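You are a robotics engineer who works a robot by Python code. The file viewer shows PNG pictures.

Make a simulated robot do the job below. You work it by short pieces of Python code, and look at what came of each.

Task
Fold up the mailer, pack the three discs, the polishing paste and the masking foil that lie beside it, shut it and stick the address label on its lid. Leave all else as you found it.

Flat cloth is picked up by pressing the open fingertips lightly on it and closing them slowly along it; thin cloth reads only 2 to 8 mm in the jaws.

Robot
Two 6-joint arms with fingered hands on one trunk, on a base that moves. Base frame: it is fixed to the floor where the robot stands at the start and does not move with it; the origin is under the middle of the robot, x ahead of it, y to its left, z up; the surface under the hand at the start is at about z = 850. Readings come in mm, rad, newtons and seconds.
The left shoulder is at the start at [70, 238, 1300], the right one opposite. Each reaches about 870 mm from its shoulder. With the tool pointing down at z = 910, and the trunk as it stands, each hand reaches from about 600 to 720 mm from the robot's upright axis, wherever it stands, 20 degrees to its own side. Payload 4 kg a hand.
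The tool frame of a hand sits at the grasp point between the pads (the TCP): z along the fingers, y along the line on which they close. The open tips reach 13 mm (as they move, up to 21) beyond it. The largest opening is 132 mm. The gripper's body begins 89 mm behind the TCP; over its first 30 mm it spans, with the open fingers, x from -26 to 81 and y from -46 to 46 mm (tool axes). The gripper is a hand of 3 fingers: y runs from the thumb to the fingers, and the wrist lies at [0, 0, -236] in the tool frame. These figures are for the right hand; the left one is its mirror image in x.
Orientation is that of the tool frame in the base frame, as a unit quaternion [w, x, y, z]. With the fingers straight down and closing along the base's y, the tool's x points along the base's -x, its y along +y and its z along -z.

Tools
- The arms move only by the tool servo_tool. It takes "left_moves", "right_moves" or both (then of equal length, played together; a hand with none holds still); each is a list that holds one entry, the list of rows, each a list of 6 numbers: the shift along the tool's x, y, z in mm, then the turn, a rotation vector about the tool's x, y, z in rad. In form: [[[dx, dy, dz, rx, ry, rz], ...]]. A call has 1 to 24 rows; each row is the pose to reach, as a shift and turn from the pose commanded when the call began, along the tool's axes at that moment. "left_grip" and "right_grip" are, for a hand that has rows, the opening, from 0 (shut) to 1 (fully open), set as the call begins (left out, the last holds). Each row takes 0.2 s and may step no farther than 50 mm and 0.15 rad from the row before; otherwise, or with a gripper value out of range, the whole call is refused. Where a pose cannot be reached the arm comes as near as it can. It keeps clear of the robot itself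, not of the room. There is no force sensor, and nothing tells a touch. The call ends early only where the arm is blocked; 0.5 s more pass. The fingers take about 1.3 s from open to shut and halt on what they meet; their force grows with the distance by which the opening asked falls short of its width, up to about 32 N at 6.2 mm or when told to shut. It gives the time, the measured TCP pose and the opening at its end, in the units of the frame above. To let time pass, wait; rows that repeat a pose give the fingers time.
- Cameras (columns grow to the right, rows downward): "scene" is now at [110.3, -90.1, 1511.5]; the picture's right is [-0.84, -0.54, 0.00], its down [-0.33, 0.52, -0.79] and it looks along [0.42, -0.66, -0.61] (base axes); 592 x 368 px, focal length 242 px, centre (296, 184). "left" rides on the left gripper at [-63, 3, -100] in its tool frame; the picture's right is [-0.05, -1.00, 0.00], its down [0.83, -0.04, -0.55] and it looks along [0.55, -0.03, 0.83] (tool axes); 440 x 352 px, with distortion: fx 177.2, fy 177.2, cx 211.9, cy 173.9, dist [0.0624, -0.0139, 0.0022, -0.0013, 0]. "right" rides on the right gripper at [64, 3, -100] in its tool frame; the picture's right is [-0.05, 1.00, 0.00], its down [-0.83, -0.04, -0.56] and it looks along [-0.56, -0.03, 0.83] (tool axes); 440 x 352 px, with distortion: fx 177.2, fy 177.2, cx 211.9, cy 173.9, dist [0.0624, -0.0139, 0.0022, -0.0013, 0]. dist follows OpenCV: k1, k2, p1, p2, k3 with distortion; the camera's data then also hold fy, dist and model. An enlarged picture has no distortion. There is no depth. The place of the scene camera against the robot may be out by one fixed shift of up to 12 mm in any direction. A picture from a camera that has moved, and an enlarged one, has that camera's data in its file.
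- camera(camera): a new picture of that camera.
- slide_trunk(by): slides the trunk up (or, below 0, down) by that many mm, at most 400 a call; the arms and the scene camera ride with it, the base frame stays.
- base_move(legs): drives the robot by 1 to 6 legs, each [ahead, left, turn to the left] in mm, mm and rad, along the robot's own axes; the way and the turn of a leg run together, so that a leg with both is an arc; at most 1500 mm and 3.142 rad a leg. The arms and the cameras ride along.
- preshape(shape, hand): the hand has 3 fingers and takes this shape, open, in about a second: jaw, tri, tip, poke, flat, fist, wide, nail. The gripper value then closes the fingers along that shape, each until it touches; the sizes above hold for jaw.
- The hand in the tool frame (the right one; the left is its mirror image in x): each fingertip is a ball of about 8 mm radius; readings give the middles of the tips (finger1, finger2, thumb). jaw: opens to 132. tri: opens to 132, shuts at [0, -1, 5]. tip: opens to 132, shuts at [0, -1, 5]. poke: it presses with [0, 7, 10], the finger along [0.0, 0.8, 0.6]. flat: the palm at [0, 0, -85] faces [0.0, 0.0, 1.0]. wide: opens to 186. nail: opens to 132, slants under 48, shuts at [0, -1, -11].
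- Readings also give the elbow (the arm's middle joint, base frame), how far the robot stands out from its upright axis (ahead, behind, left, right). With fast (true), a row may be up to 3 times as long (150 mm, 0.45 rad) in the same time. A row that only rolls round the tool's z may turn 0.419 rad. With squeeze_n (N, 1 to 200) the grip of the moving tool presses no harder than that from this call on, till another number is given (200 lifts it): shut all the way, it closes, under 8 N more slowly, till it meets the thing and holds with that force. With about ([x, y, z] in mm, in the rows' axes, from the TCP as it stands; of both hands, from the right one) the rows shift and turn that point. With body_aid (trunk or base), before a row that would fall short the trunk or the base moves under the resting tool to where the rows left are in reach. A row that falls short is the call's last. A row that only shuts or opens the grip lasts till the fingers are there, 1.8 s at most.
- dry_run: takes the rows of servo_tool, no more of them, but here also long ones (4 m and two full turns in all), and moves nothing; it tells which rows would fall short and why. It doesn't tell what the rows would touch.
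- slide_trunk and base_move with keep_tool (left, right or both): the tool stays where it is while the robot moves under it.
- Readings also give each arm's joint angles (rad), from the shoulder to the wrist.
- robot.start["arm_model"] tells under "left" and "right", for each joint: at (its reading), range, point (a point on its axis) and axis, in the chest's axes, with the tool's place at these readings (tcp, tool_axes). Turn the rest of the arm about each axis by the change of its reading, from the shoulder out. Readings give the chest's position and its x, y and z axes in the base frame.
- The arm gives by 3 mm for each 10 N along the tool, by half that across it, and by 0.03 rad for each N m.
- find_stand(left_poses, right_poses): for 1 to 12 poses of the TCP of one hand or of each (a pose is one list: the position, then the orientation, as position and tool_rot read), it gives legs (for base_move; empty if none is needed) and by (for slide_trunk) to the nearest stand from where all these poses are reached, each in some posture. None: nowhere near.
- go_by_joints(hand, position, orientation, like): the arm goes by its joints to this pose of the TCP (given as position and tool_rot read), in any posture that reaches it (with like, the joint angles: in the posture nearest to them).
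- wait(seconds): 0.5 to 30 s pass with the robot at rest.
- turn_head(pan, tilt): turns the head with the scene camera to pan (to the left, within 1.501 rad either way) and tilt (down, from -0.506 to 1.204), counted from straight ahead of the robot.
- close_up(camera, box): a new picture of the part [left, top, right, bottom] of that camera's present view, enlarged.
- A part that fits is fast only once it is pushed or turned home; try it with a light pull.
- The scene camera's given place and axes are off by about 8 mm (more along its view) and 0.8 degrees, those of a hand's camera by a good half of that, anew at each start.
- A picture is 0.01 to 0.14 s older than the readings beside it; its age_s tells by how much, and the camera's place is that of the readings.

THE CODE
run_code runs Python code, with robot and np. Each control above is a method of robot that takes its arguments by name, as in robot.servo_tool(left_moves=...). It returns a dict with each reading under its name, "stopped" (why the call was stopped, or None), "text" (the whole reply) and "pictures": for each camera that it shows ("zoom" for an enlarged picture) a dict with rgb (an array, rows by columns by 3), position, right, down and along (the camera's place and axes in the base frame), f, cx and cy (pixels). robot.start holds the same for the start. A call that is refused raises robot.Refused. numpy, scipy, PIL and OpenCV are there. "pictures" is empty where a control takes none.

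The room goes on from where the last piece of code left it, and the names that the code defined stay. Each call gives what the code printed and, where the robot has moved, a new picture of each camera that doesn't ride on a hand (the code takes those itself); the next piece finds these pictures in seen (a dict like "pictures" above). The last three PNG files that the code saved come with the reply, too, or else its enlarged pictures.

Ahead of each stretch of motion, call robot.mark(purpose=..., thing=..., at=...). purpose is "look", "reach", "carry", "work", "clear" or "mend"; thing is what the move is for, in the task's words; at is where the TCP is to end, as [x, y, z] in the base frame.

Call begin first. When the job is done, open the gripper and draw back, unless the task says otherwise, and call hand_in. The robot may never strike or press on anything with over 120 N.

Request:
begin()

```text
The code runs in /workdir/runs/start0.
t: 0.0
left_position: [638.4, 92.5, 1015.9]
left_tool_rot: [0.0, 0.0, 1.0, 0.001]
left_width: 131.7
left_shape: jaw
left_fingertips: [[-12.5, 74.4, 4.7], [12.8, 74.8, 4.9], [0.4, -75.0, 4.1]]
left_joint angles: [0.97, -0.284, 0.0, 1.014, -0.175, -1.995, 1.735]
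left_elbow: [340.5, 148.9, 1152.3]
right_position: [414.1, -489.9, 1129.7]
right_tool_rot: [-0.001, -0.001, 1.0, 0.0]
right_width: 131.8
right_shape: jaw
right_fingertips: [[12.5, 73.7, 4.4], [-12.1, 73.5, 5.0], [0.2, -74.6, 3.6]]
right_joint angles: [0.007, 1.829, 0.0, 1.864, -1.323, 1.503, 1.855]
right_elbow: [97.5, -549.5, 1382.4]
trunk travel left (down, up): [-746.0, 194.0]
robot x, y, heading: [-1.4, 3.8, -0.0]
stands out: [726.0, 235.0, 304.0, 619.0]
chest position: [4.4, -2.1, 1299.3]
chest axes: [[1.0, 0.0, -0.0027], [0.0, 1.0, 0.0015], [0.0027, -0.0015, 1.0]]
head pan, tilt: [-1.002, 0.66]
at 0 s; pictures: scene
```

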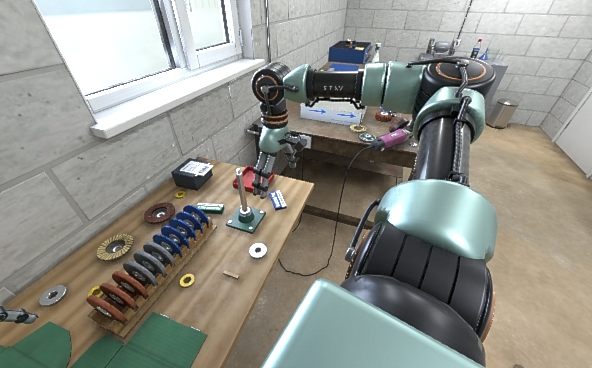

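```python
import json
from PIL import Image
print({k:(v if k not in ('pictures',) else list(v.keys())) for k,v in robot.start.items()})
for c in ['left','right']:
    r=robot.camera(camera=c)
    p=r['pictures'][c]
    print({k:v for k,v in p.items() if k!='rgb'})
    Image.fromarray(p['rgb']).resize((880,704),Image.LANCZOS).save(f'{c}.png')
```

```text
{'stopped': None, 'text': 't: 0.0\nleft_position: [638.4, 92.5, 1015.9]\nleft_tool_rot: [0.0, 0.0, 1.0, 0.001]\nleft_width: 131.7\nleft_shape: jaw\nleft_fingertips: [[-12.5, 74.4, 4.7], [12.8, 74.8, 4.9], [0.4, -75.0, 4.1]]\nleft_joint angles: [0.97, -0.284, 0.0, 1.014, -0.175, -1.995, 1.735]\nleft_elbow: [340.5, 148.9, 1152.3]\nright_position: [414.1, -489.9, 1129.7]\nright_tool_rot: [-0.001, -0.001, 1.0, 0.0]\nright_width: 131.8\nright_shape: jaw\nright_fingertips: [[12.5, 73.7, 4.4], [-12.1, 73.5, 5.0], [0.2, -74.6, 3.6]]\nright_joint angles: [0.007, 1.829, 0.0, 1.864, -1.323, 1.503, 1.855]\nright_elbow: [97.5, -549.5, 1382.4]\ntrunk travel left (down, up): [-746.0, 194.0]\nrobot x, y, heading: [-1.4, 3.8, -0.0]\nstands out: [726.0, 235.0, 304.0, 619.0]\nchest position: [4.4, -2.1, 1299.3]\nchest axes: [[1.0, 0.0, -0.0027], [0.0, 1.0, 0.0015], [0.0027, -0.0015, 1.0]]\nhead pan, tilt: [-1.002, 0.66]', 't': 0.0, 'left_position': [638.4, 92.5, 1015.9], 'left_tool_rot': [0.0, 0.0, 1.0, 0.001], 'left_width': 131.7, 'left_shape': 'jaw', 'left_fingertips': [[-12.5, 74.4, 4.7], [12.8, 74.8, 4.9], [0.4, -75.0, 4.1]], 'left_joint angles': [0.97, -0.284, 0.0, 1.014, -0.175, -1.995, 1.735], 'left_elbow': [340.5, 148.9, 1152.3], 'right_position': [414.1, -489.9, 1129.7], 'right_tool_rot': [-0.001, -0.001, 1.0, 0.0], 'right_width': 131.8, 'right_shape': 'jaw', 'right_fingertips': [[12.5, 73.7, 4.4], [-12.1, 73.5, 5.0], [0.2, -74.6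, 3.6]], 'right_joint angles': [0.007, 1.829, 0.0, 1.864, -1.323, 1.503, 1.855], 'right_elbow': [97.5, -549.5, 1382.4], 'trunk travel left (down, up)': [-746.0, 194.0], 'robot x, y, heading': [-1.4, 3.8, -0.0], 'stands out': [726.0, 235.0, 304.0, 619.0], 'chest position': [4.4, -2.1, 1299.3], 'chest axes': [[1.0, 0.0, -0.0027], [0.0, 1.0, 0.0015], [0.0027, -0.0015, 1.0]], 'head pan, tilt': [-1.002, 0.66], 'pictures': ['scene', 'right', 'left'], 'arm_model': {'left': {'at': [0.9697, -0.28484, 0.0, 1.01386, -0.17523, -1.99526, 1.73503], 'range': [[-1.15192, 2.96706], [-0.40143, 2.56563], [0.0, 0.0], [0.03491, 2.51327], [-2.86234, 2.86234], [-2.00713, 2.00713], [-3.00197, 3.00197]], 'point': [[66.5, 169.9, 0.4], [66.5, 239.7, 0.3], [142.7, 212.6, -51.7], [337.5, 149.4, -148.1], [439.3, 127.2, -132.9], [631.8, 95.5, -43.7], [632.0, 95.4, -98.7]], 'axis': [[0.0, -1.0, 0.0015], [0.5632, 0.0013, 0.8263], [0.0, 0.0, 0.0], [-0.2322, -0.9594, 0.1598], [-0.8973, 0.1479, -0.4159], [-0.1633, -0.9866, 0.0013], [-0.0043, 0.002, 1.0]], 'slides': [False, False, False, False, False, False, False], 'tcp': [632.8, 95.0, -280.1], 'tool_axes': [[-1.0, -0.0002, -0.0043], [-0.0002, 1.0, -0.002], [0.0043, -0.002, -1.0]]}, 'right': {'at': [0.0075, 1.82876, 0.0, 1.86471, -1.32244, 1.50238, 1.85546], 'range': [[-1.15192, 2.96706], [-0.40143, 2.56563], [0.0, 0.0], [0.03491, 2.51327], [-2.86234, 2.86234], [-2.00713, 2.00713], [-3.00197, 3.00197]], 'point': [[66.5, -165.9, 0.9], [66.5, -235.7, 1.0], [66.2, -328.6, 25.7], [95.6, -545.5, 83.6], [200.8, -544.9, 84.5], [406.3, -484.8, 70.6], [406.5, -484.9, 15.6]], 'axis': [[0.0, -1.0, 0.0015], [-0.9999, 0.0, -0.0102], [0.0, 0.0, 0.0], [-0.0098, 0.2567, 0.9665], [0.9578, 0.28, -0.0646], [-0.2808, 0.9597, -0.0035], [0.0045, -0.0023, -1.0]], 'slides': [False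, False, False, False, False, False, False], 'tcp': [407.4, -485.3, -165.7], 'tool_axes': [[-1.0, 0.0, -0.0045], [0.0, 1.0, -0.0023], [0.0045, -0.0023, -1.0]]}}}
{'position': array([ 701.7,   95.9, 1116.3]), 'right': array([ 5.210e-02, -9.986e-01, -9.000e-04]), 'down': array([-0.8302, -0.0438,  0.5558]), 'along': array([-0.5551, -0.0282, -0.8313]), 'f': 177.2, 'cx': 211.9, 'cy': 173.9, 'fy': 177.2, 'dist': array([ 0.0624, -0.0139,  0.0022, -0.0013,  0.    ]), 'model': 'radial', 'age_s': 0.024}
{'position': array([ 351.1, -485.8, 1230. ]), 'right': array([5.320e-02, 9.986e-01, 1.000e-04]), 'down': array([ 0.8315, -0.0444,  0.5537]), 'along': array([ 0.553 , -0.0294, -0.8327]), 'f': 177.2, 'cx': 211.9, 'cy': 173.9, 'fy': 177.2, 'dist': array([ 0.0624, -0.0139,  0.0022, -0.0013,  0.    ]), 'model': 'radial', 'age_s': 0.025}
at 0 s; pictures: left.png, right.png
```

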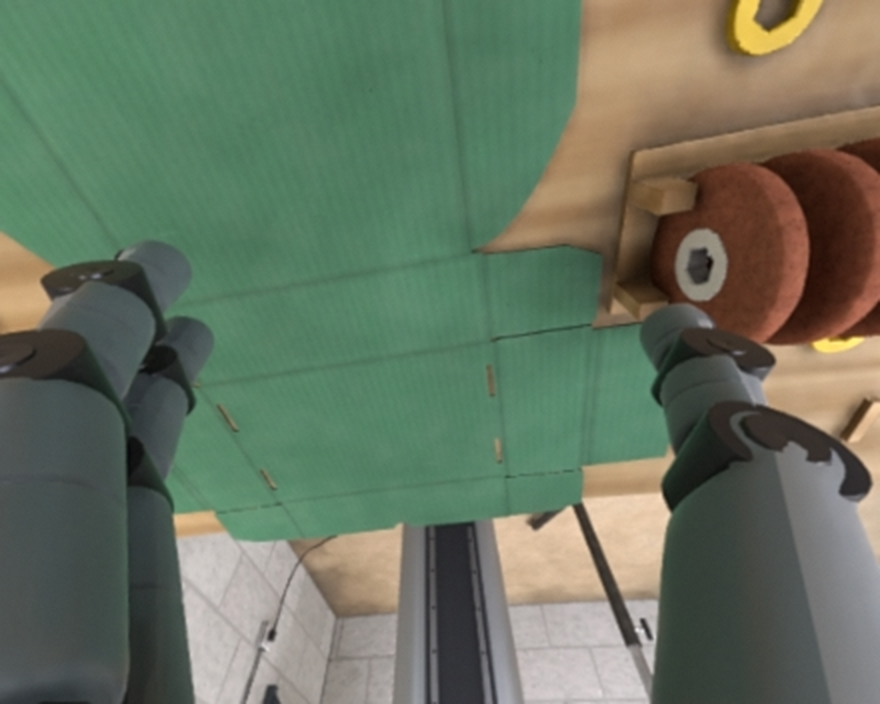

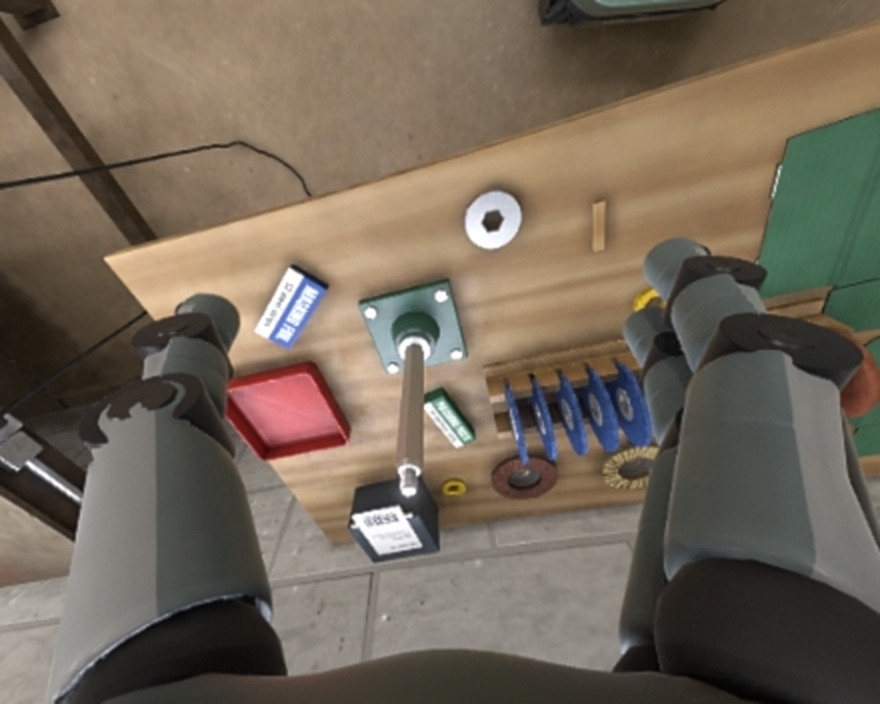

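```python
def save(p,name,scale=2):
    im=Image.fromarray(p['rgb'])
    im=im.resize((int(im.width*scale),int(im.height*scale)),Image.LANCZOS); im.save(name)
S0=robot.start['pictures']['scene']
R0=robot.camera(camera='right')['pictures']['right']
L0=robot.camera(camera='left')['pictures']['left']
Z0=[]
for box in ([0,184,296,368],[148,130,330,250]):
    z=robot.close_up(camera='scene',box=box)['pictures']['zoom']; Z0.append(z)
    print(z['rgb'].shape)
save(Z0[0],'z0.png',1); save(Z0[1],'z1.png',1)
robot.mark(purpose='look',thing='mailer',at=[638,92,1016])
r=robot.turn_head(pan=0.0,tilt=0.9)
S1=robot.camera(camera='scene')['pictures']['scene']
print({k:v for k,v in S1.items() if k!='rgb'})
save(S1,'s1.png',2.5)
```

```text
(368, 592, 3)
(368, 592, 3)
{'position': array([ 143.7,   -2.2, 1488.3]), 'right': array([ 6.0e-04, -1.0e+00, -1.5e-03]), 'down': array([-7.844e-01,  5.000e-04, -6.203e-01]), 'along': array([ 0.6203,  0.0016, -0.7844]), 'f': 241.5, 'cx': 296.0, 'cy': 184.0, 'age_s': 0.017}
at 2 s; pictures: scene, z0.png, z1.png, s1.png
```

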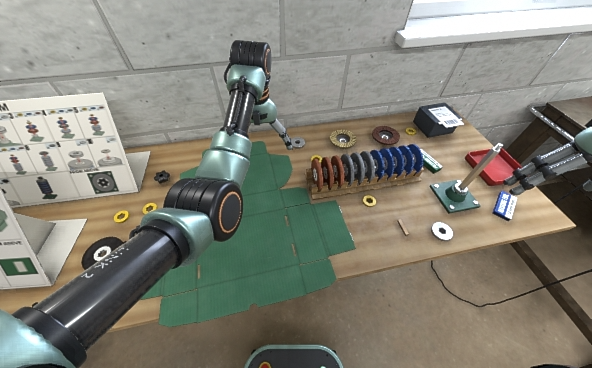

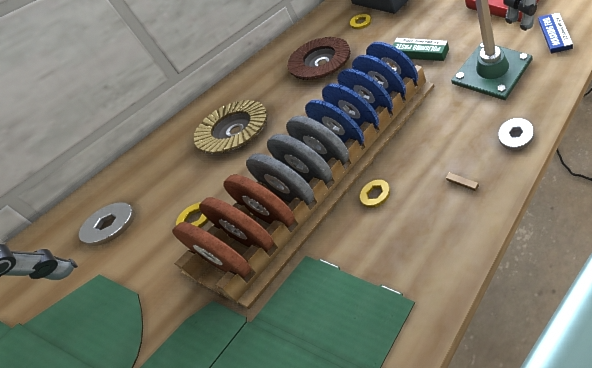

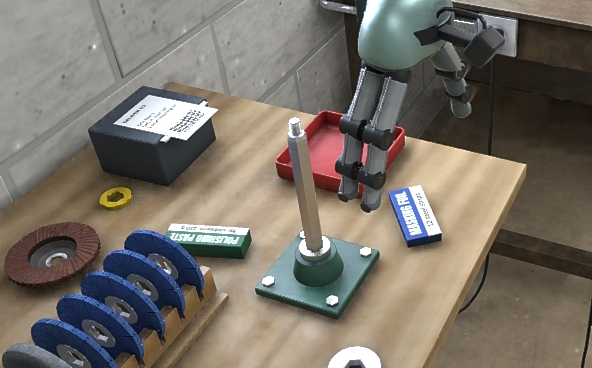

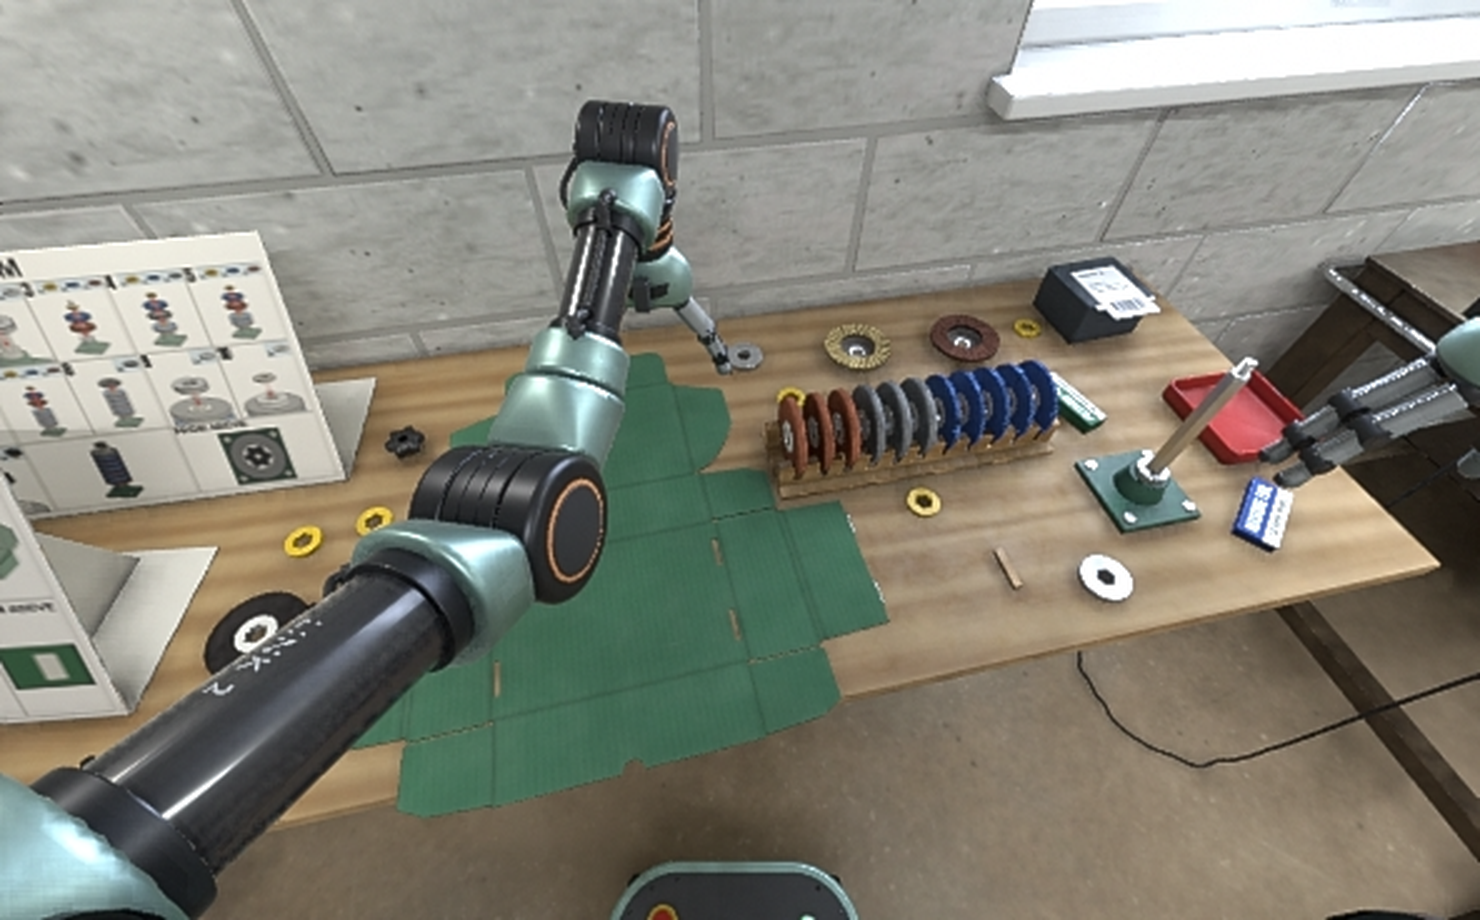

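```python
def zoom(box,name,cam='scene',scale=2):
    z=robot.close_up(camera=cam,box=list(box))['pictures']['zoom']
    save(z,name,scale); return z
za=zoom([0,180,150,300],'za.png')
zb=zoom([0,80,180,220],'zb.png')
zc=zoom([270,100,470,200],'zc.png')
print({k:v for k,v in za.items() if k!='rgb'}, za['rgb'].shape)
```

```text
{'position': array([ 143.7,   -2.2, 1488.3]), 'right': array([ 6.0e-04, -1.0e+00, -1.5e-03]), 'down': array([-7.844e-01,  5.000e-04, -6.203e-01]), 'along': array([ 0.6203,  0.0016, -0.7844]), 'f': 740.7, 'cx': 907.7, 'cy': 12.3, 'age_s': 0.017} (368, 592, 3)
at 2 s; pictures: za.png, zb.png, zc.png
```

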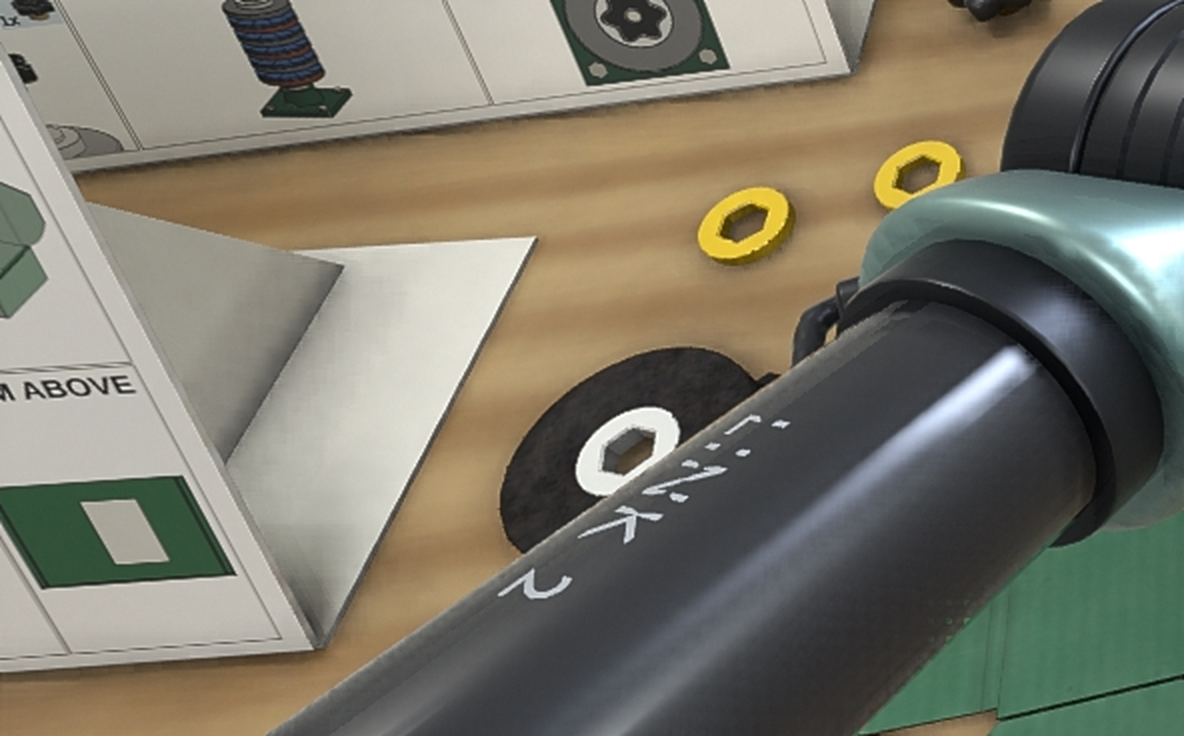

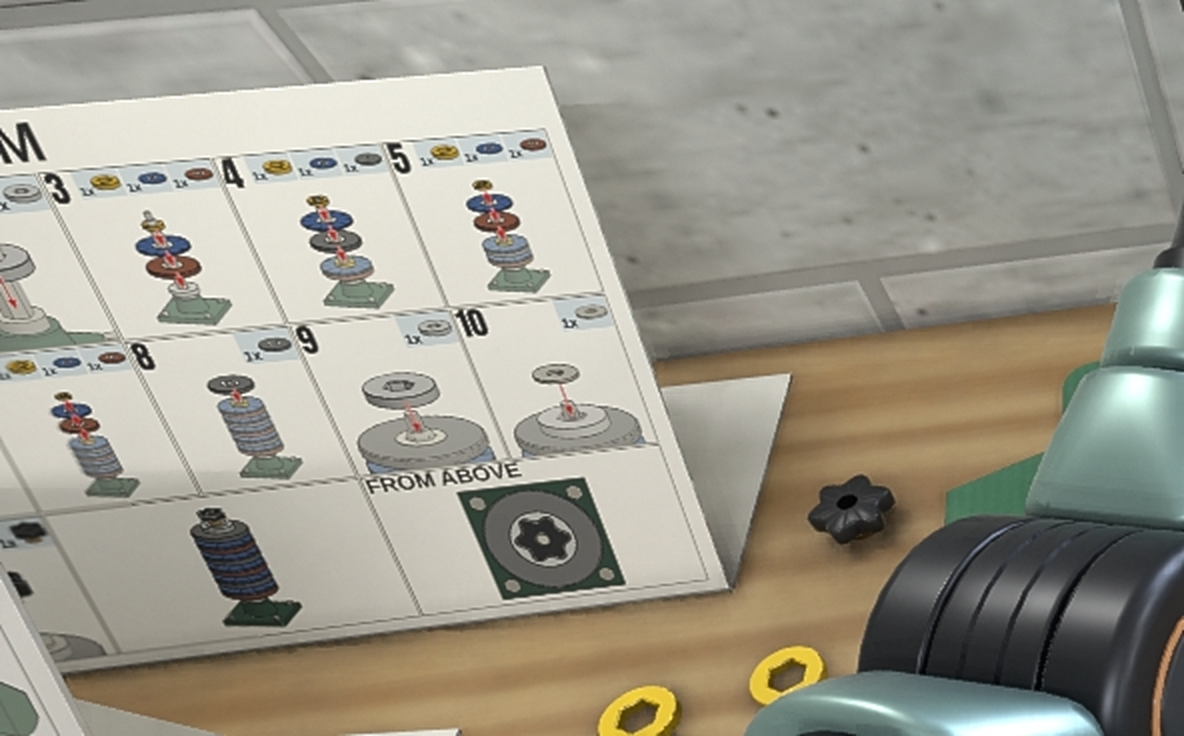

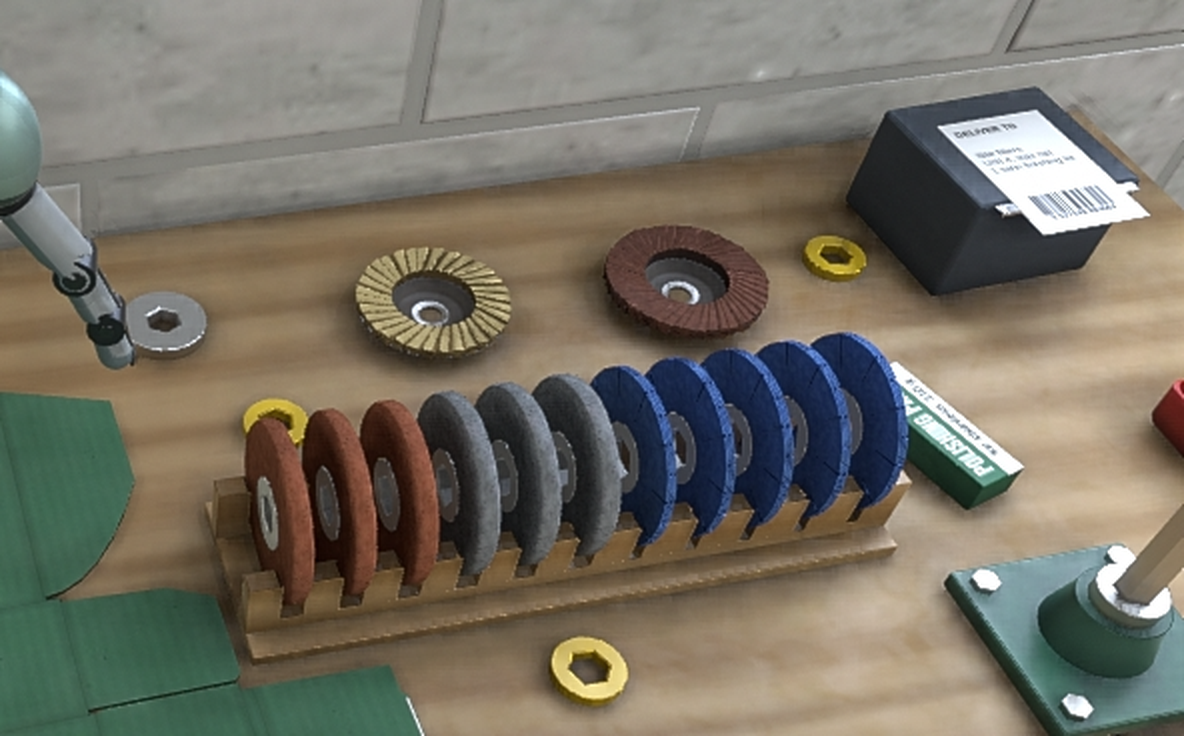

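```python
robot.mark(purpose='look',thing='mailer instructions',at=[638,92,1016])
r=robot.turn_head(pan=0.95,tilt=0.75)
S2=robot.camera(camera='scene')['pictures']['scene']
print({k:v for k,v in S2.items() if k!='rgb'})
save(S2,'s2.png',2.5)
```

```text
{'position': array([ 111.8,   78.6, 1502.5]), 'right': array([ 0.8138, -0.5811, -0.0031]), 'down': array([-0.3983, -0.5539, -0.7312]), 'along': array([ 0.4232,  0.5963, -0.6822]), 'f': 241.5, 'cx': 296.0, 'cy': 184.0, 'age_s': 0.04}
at 3 s; pictures: scene, s2.png
```

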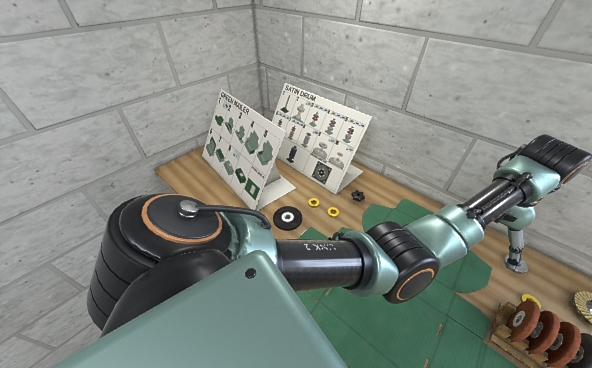

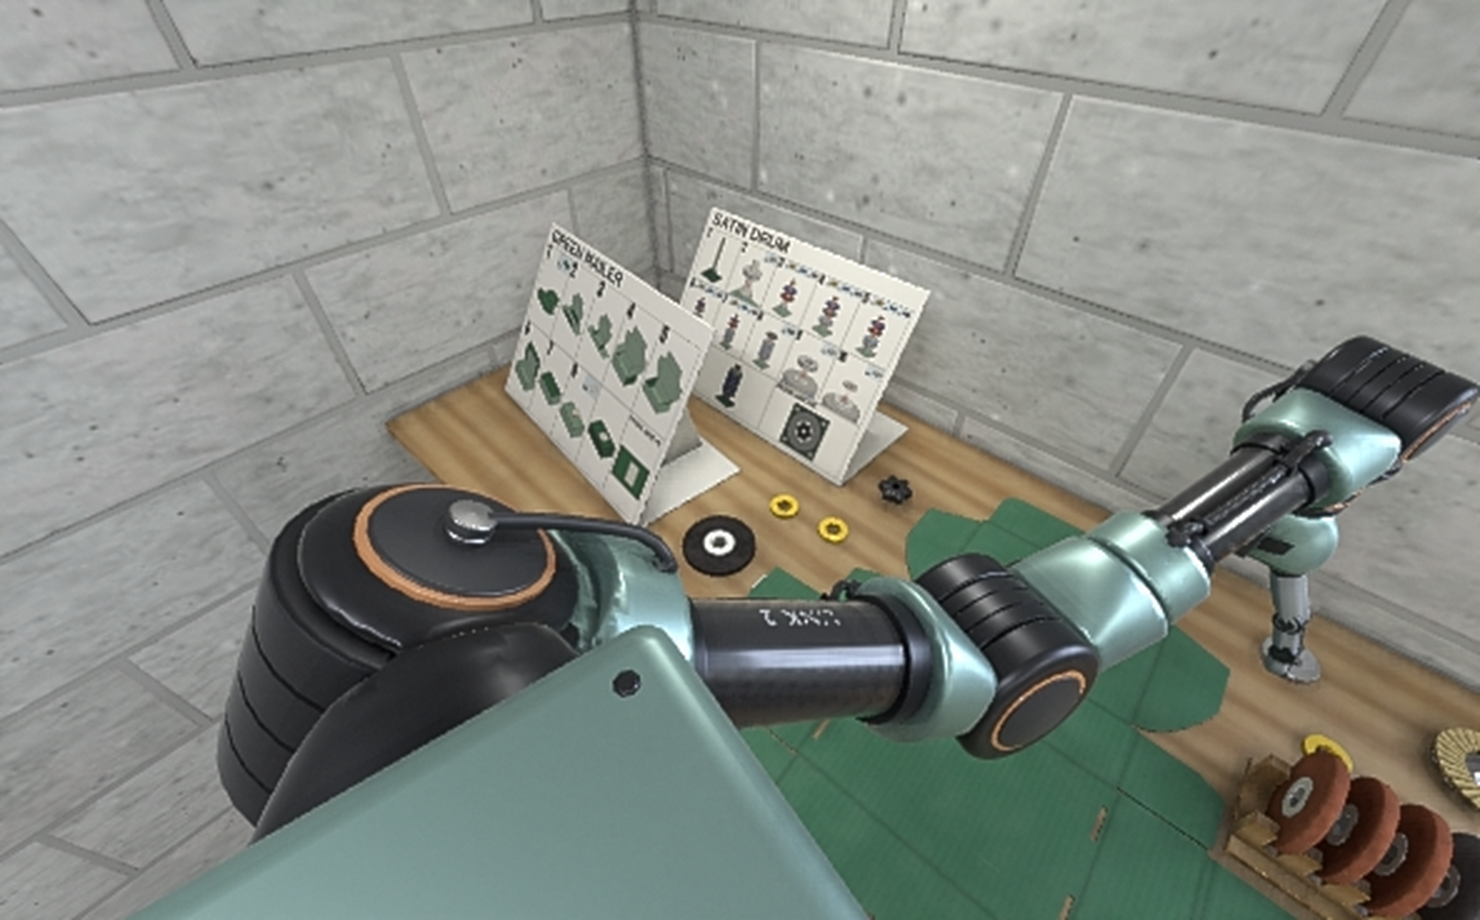

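```python
import cv2
zp=zoom([195,84,295,214],'zp.png',scale=2.5)
print(zp['rgb'].shape,{k:v for k,v in zp.items() if k!='rgb'})
# mosaic at 6x
def ray(p,u,v):
    if 'dist' in p and p.get('dist') is not None:
        K=np.array([[p['f'],0,p['cx']],[0,p.get('fy',p['f']),p['cy']],[0,0,1]])
        xy=cv2.undistortPoints(np.array([[[u,v]]],float),K,np.array(p['dist'],float)).ravel()
    else: xy=((u-p['cx'])/p['f'],(v-p['cy'])/p['f'])
    d=np.array(p['along'])+xy[0]*np.array(p['right'])+xy[1]*np.array(p['down'])
    return np.array(p['position'],float),d/np.linalg.norm(d)
def onz(p,u,v,z=850):
    o,d=ray(p,u,v); return o+d*(z-o[2])/d[2]
def proj(p,P):
    P=np.atleast_2d(np.array(P,float))-np.array(p['position'])
    Rm=np.array([p['right'],p['down'],p['along']]).T
    c=np.linalg.solve(Rm,P.T).T
    x=c[:,0]/c[:,2]; y=c[:,1]/c[:,2]
    if 'dist' in p and p.get('dist') is not None:
        k1,k2,p1,p2,k3=p['dist']; r2=x*x+y*y
        rad=1+k1*r2+k2*r2*r2+k3*r2**3
        x,y=x*rad+2*p1*x*y+p2*(r2+2*x*x), y*rad+p1*(r2+2*y*y)+2*p2*x*y
        bad=r2>3.2
        x=np.where(bad,-100,x)
    x=np.where(c[:,2]<=0,-100,x)
    return np.stack([p['cx']+p['f']*x,p['cy']+p.get('fy',p['f'])*y],1)
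tiles=[]
for b in ([195,84,293,145],[195,120,293,181],[195,153,293,214]):
    tiles.append(robot.close_up(camera='scene',box=b)['pictures']['zoom'])
corn=np.array([[553,223],[712,326],[642,524],[505,387]])/2.5
W,H=1600,1100
Hm=cv2.getPerspectiveTransform(np.float32([[0,0],[W,0],[W,H],[0,H]]),np.float32(corn))
g=np.mgrid[0:H,0:W][::-1].reshape(2,-1).T.astype(np.float32)
uv=cv2.perspectiveTransform(g[None],Hm)[0]
out=np.zeros((H,W,3),np.uint8)
for t in tiles:
    u=(uv[:,0]-S2['cx'])/S2['f']*t['f']+t['cx']; v=(uv[:,1]-S2['cy'])/S2['f']*t['f']+t['cy']
    m=((u>1)&(u<590)&(v>1)&(v<366)).reshape(H,W)
    im=cv2.remap(t['rgb'],u.reshape(H,W).astype(np.float32),v.reshape(H,W).astype(np.float32),cv2.INTER_CUBIC)
    out[m]=im[m]
Image.fromarray(out).save('plac.png')
```

```text
(368, 592, 3) {'position': array([ 111.8,   78.6, 1502.5]), 'right': array([ 0.8138, -0.5811, -0.0031]), 'down': array([-0.3983, -0.5539, -0.7312]), 'along': array([ 0.4232,  0.5963, -0.6822]), 'f': 683.7, 'cx': 440.4, 'cy': 283.1, 'age_s': 0.04}
at 3 s; pictures: zp.png, plac.png
```

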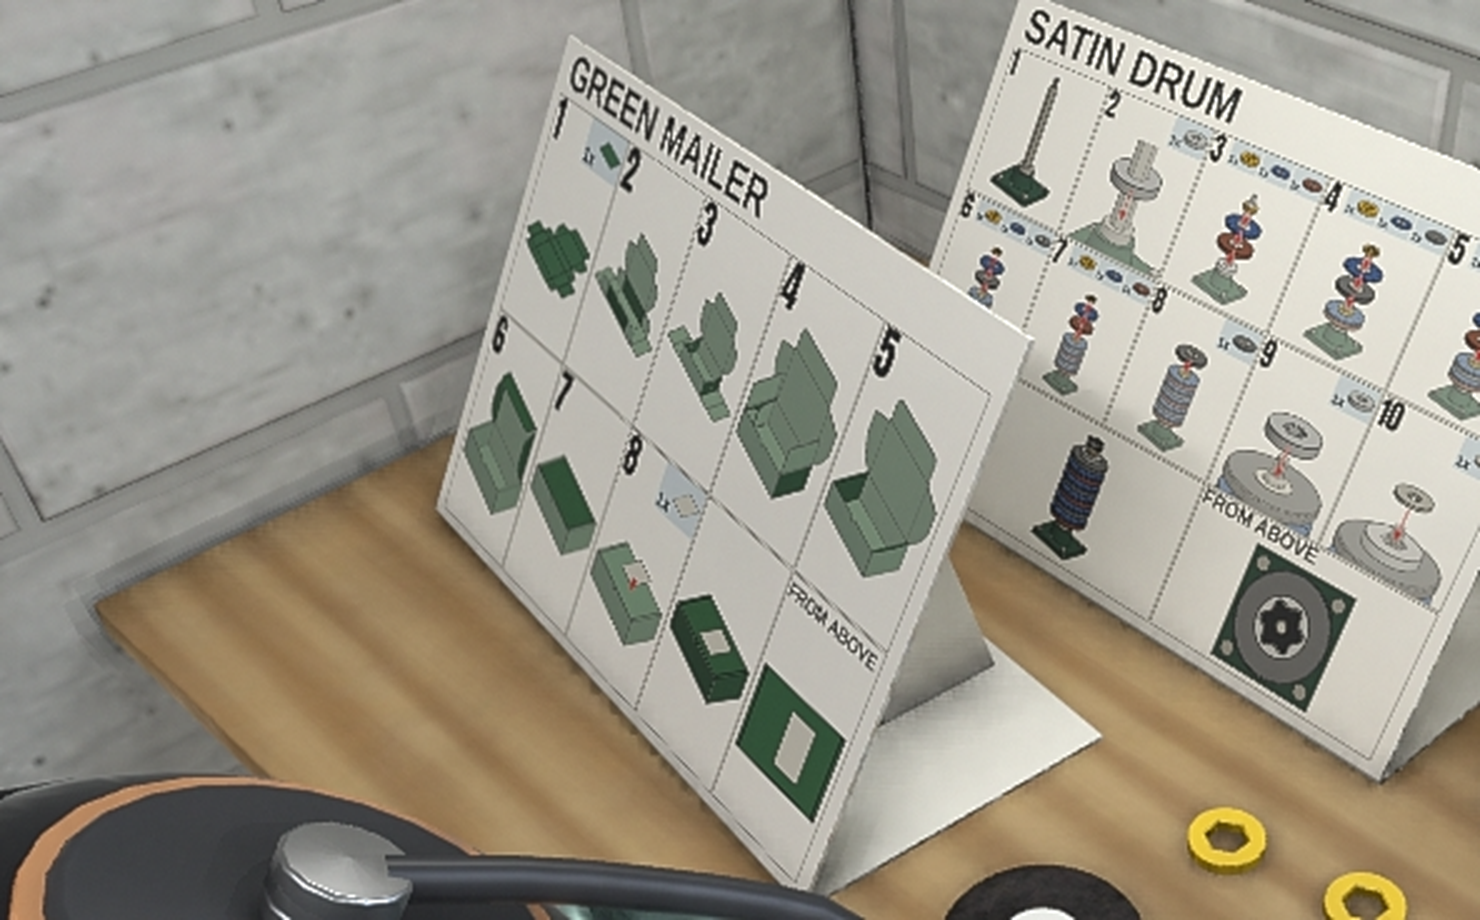

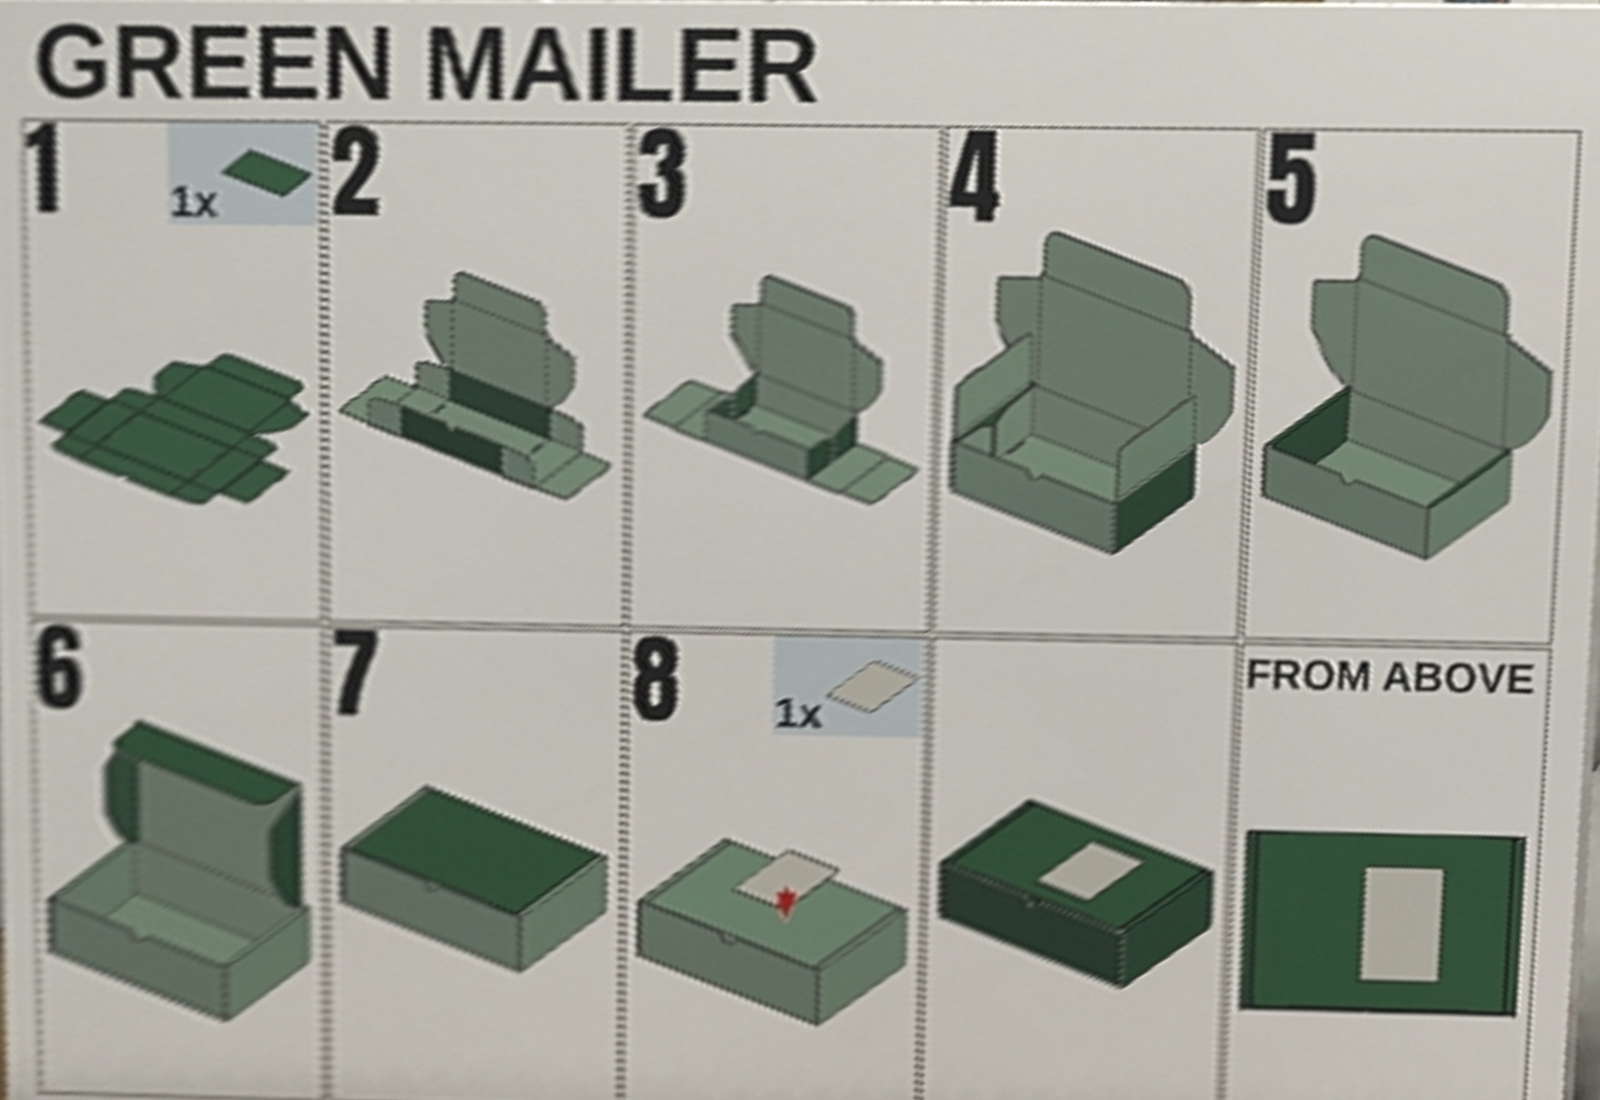

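```python
from PIL import ImageDraw
def ortho(p,x0,x1,y0,y1,z=850,s=1.0,grid=100,name=None,org=np.zeros(2),ang=0.0):
    # picture: up = +x, left = +y (in a frame with origin org, turned by ang)
    Hh=int((x1-x0)*s); Ww=int((y1-y0)*s)
    X=x1-(np.arange(Hh)+.5)/s; Y=y1-(np.arange(Ww)+.5)/s
    XX,YY=np.meshgrid(X,Y,indexing='ij')
    c,sn=np.cos(ang),np.sin(ang)
    P=np.stack([org[0]+c*XX.ravel()-sn*YY.ravel(),org[1]+sn*XX.ravel()+c*YY.ravel(),np.full(XX.size,z)],1)
    out=np.zeros((Hh,Ww,3),np.uint8)
    for q in (p if isinstance(p,list) else [p]):
        uv=proj(q,P); h,w=q['rgb'].shape[:2]
        m=((uv[:,0]>1)&(uv[:,0]<w-1)&(uv[:,1]>1)&(uv[:,1]<h-1)).reshape(Hh,Ww)
        im=cv2.remap(q['rgb'],(uv[:,0]-.5).reshape(Hh,Ww).astype(np.float32),(uv[:,1]-.5).reshape(Hh,Ww).astype(np.float32),cv2.INTER_CUBIC)
        out[m]=im[m]
    im=Image.fromarray(out); d=ImageDraw.Draw(im,'RGBA')
    if grid:
        for x in range(int(np.ceil(x0/grid))*grid,int(x1)+1,grid):
            d.line([(0,(x1-x)*s),(Ww,(x1-x)*s)],fill=(255,255,255,70)); d.text((2,(x1-x)*s),str(x),fill=(255,255,0))
        for y in range(int(np.ceil(y0/grid))*grid,int(y1)+1,grid):
            d.line([((y1-y)*s,0),((y1-y)*s,Hh)],fill=(255,255,255,70)); d.text(((y1-y)*s+2,2),str(y),fill=(255,255,0))
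    if name: im.save(name)
    return im
ortho(S1,100,1000,-900,900,name='o1.png',s=0.9)
ortho(S2,100,1000,-500,1300,name='o2.png',s=0.9)
ortho(L0,100,1000,-400,700,name='o3.png',s=1)
```

```text
at 3 s; pictures: o1.png, o2.png, o3.png
```

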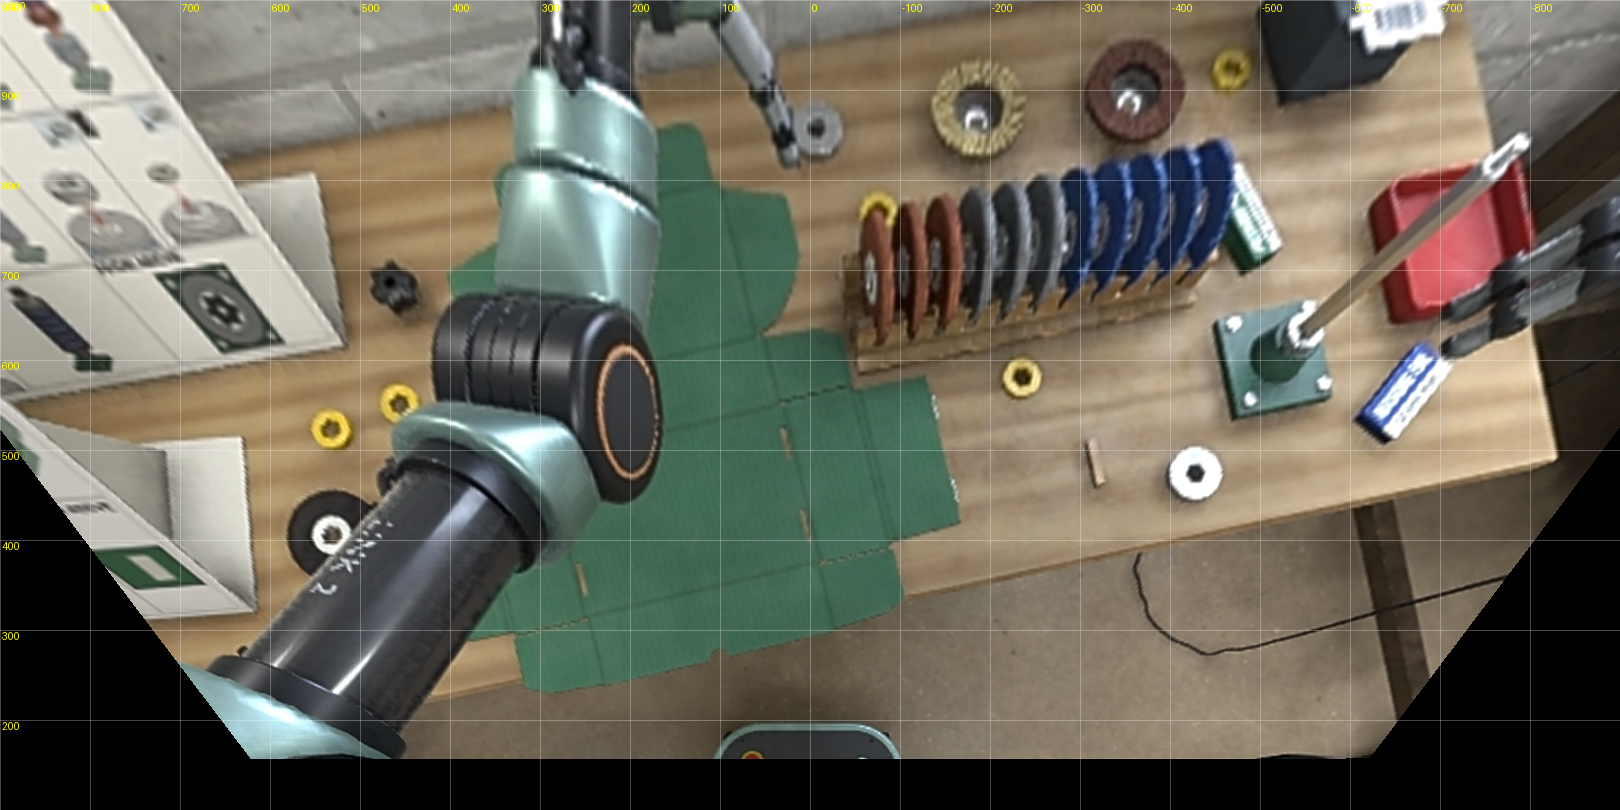

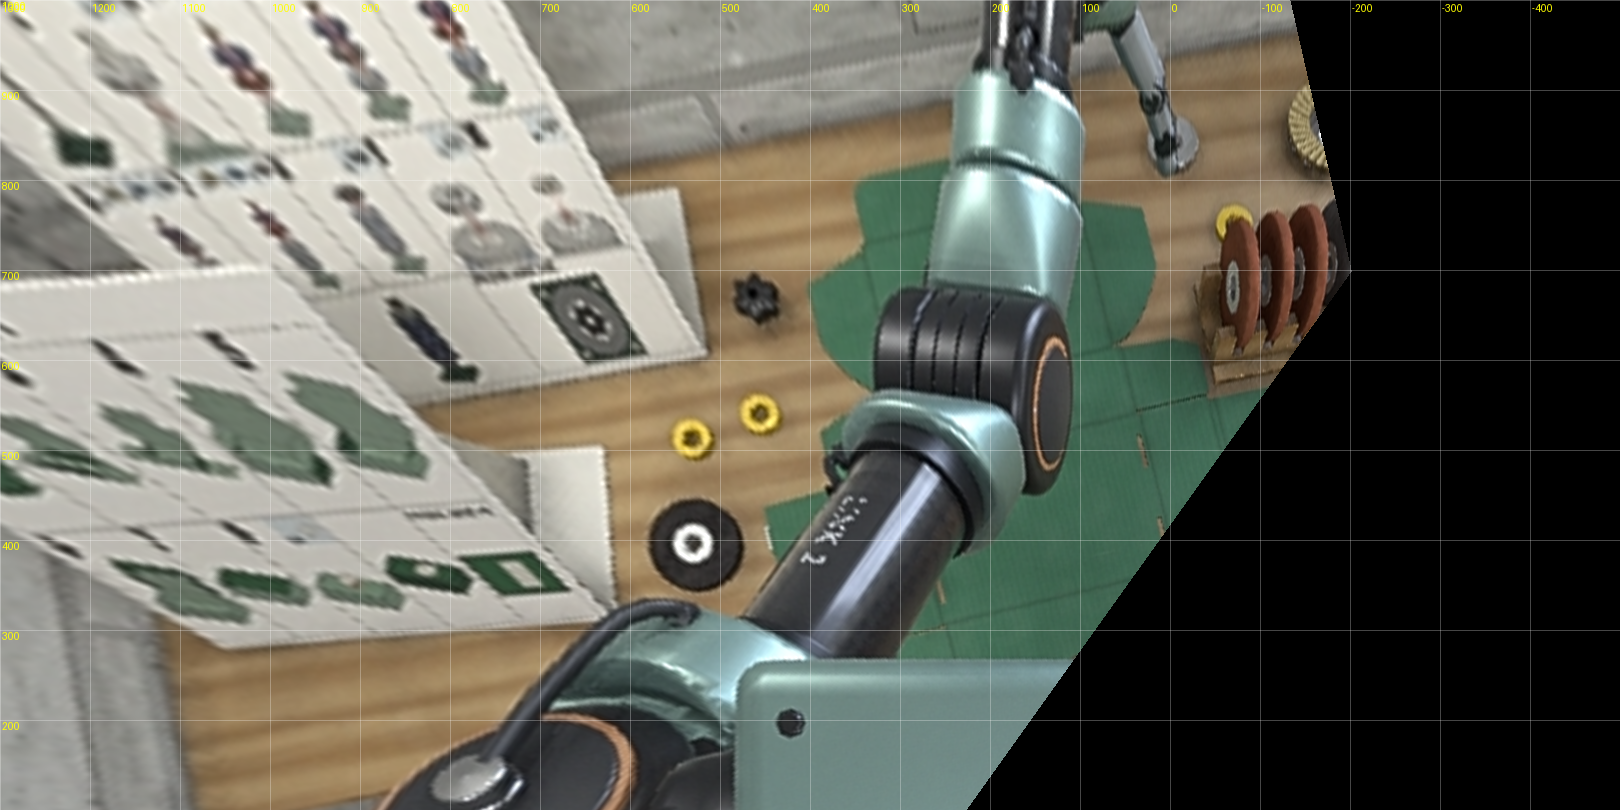

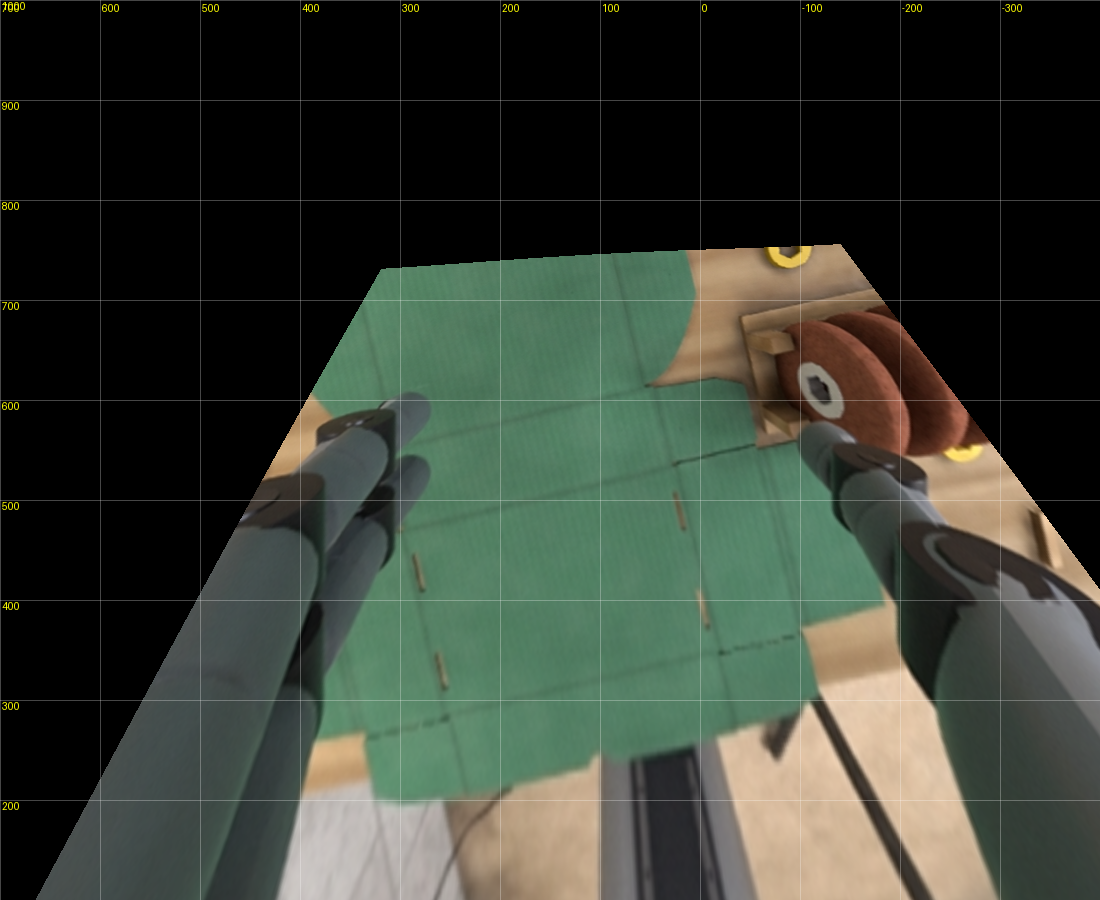

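```python
import time
from scipy.spatial.transform import Rotation as Rot
from scipy.optimize import least_squares
np.set_printoptions(precision=2,suppress=True,linewidth=160)
AM=robot.start['arm_model']
def rod(a,t):
    K=np.array([[0,-a[2],a[1]],[a[2],0,-a[0]],[-a[1],a[0],0]])
    return np.eye(3)+np.sin(t)*K+(1-np.cos(t))*K@K
MD={}
for h in ('left','right'):
    m=AM[h]; ax=np.array(m['axis'],float); n=np.linalg.norm(ax,axis=1); n[n==0]=1
    Rt=Rot.from_matrix(np.array(m['tool_axes']).T).as_matrix()
    MD[h]=dict(at=np.array(m['at']),rng=np.array(m['range']),pt=np.array(m['point']),ax=ax/n[:,None],tcp=np.array(m['tcp']),R=Rt)
IDX=[0,1,3,4,5,6]
def fk(h,q,jac=False):
    m=MD[h]; R=np.eye(3); t=np.zeros(3); pts=[]; axs=[]
    for i in IDX:
        pts.append(R@m['pt'][i]+t); axs.append(R@m['ax'][i])
        Ri=rod(m['ax'][i],q[i]-m['at'][i]); ti=m['pt'][i]-Ri@m['pt'][i]
        t=R@ti+t; R=R@Ri
    p=R@m['tcp']+t; Rt=R@m['R']
    if jac:
        pts=np.array(pts); axs=np.array(axs)
        J=np.vstack([np.cross(axs,p-pts).T,axs.T*200])
        return p,Rt,J,pts
    return p,Rt
for h in ('left','right'):
    p,Rt,J,pts=fk(h,np.zeros(7),True); print(h,p,'\n',Rt,'\n',pts)
print([m for m in dir(robot) if not m.startswith('_')])
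print(r.keys())
print(r['text'])
```

```text
left [  68.82  238.25 -872.07] 
 [[-0.  1.  0.]
 [ 1.  0. -0.]
 [-0.  0. -1.]] 
 [[  66.5   169.9     0.4 ]
 [  66.5   239.7     0.3 ]
 [  97.3   239.2  -320.12]
 [  67.64  238.95 -421.15]
 [  68.22  238.64 -635.67]
 [  68.33  238.56 -690.67]]
right [  69.04 -237.31 -871.27] 
 [[-0.  1.  0.]
 [ 1.  0. -0.]
 [-0.  0. -1.]] 
 [[  66.5  -165.9     0.9 ]
 [  66.5  -235.7     1.  ]
 [  97.31 -236.24 -319.46]
 [  67.7  -236.4  -420.42]
 [  68.32 -236.79 -634.97]
 [  68.51 -236.92 -689.97]]
['Refused', 'start']
dict_keys(['stopped', 'text', 't', 'left_position', 'left_tool_rot', 'left_width', 'left_shape', 'left_fingertips', 'left_joint angles', 'left_elbow', 'right_position', 'right_tool_rot', 'right_width', 'right_shape', 'right_fingertips', 'right_joint angles', 'right_elbow', 'trunk travel left (down, up)', 'robot x, y, heading', 'stands out', 'chest position', 'chest axes', 'head pan, tilt', 'pictures'])
t: 3.3
left_position: [638.7, 92.5, 1015.7]
left_tool_rot: [0.0, 0.0, 1.0, 0.001]
left_width: 131.7
left_shape: jaw
left_fingertips: [[-12.5, 74.4, 4.7], [12.8, 74.8, 4.9], [0.4, -75.0, 4.1]]
left_joint angles: [0.972, -0.284, 0.0, 1.009, -0.175, -1.995, 1.735]
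left_elbow: [342.1, 149.6, 1151.0]
right_position: [414.5, -489.7, 1129.4]
right_tool_rot: [-0.001, -0.001, 1.0, 0.001]
right_width: 131.8
right_shape: jaw
right_fingertips: [[12.5, 73.7, 4.4], [-12.1, 73.5, 5.0], [0.2, -74.6, 3.6]]
right_joint angles: [0.0, 1.838, 0.0, 1.862, -1.314, 1.494, 1.854]
right_elbow: [99.9, -543.8, 1385.0]
trunk travel left (down, up): [-746.0, 194.0]
robot x, y, heading: [-1.4, 3.8, -0.0]
stands out: [726.0, 235.0, 304.0, 618.0]
chest position: [4.5, -2.1, 1299.3]
chest axes: [[1.0, 0.0, -0.0027], [0.0, 1.0, 0.0015], [0.0027, -0.0015, 1.0]]
head pan, tilt: [0.951, 0.75]
at 3 s; pictures: none, as the robot has not moved
```

```python
z1=zoom([220,105,345,205],'z1.png',cam='left',scale=2.2)
z2=zoom([225,175,345,270],'z2.png',cam='left',scale=2.2)
z3=zoom([470,220,570,290],'z3.png',cam='scene',scale=2)
```

```text
at 3 s; pictures: z1.png, z2.png, z3.png
```

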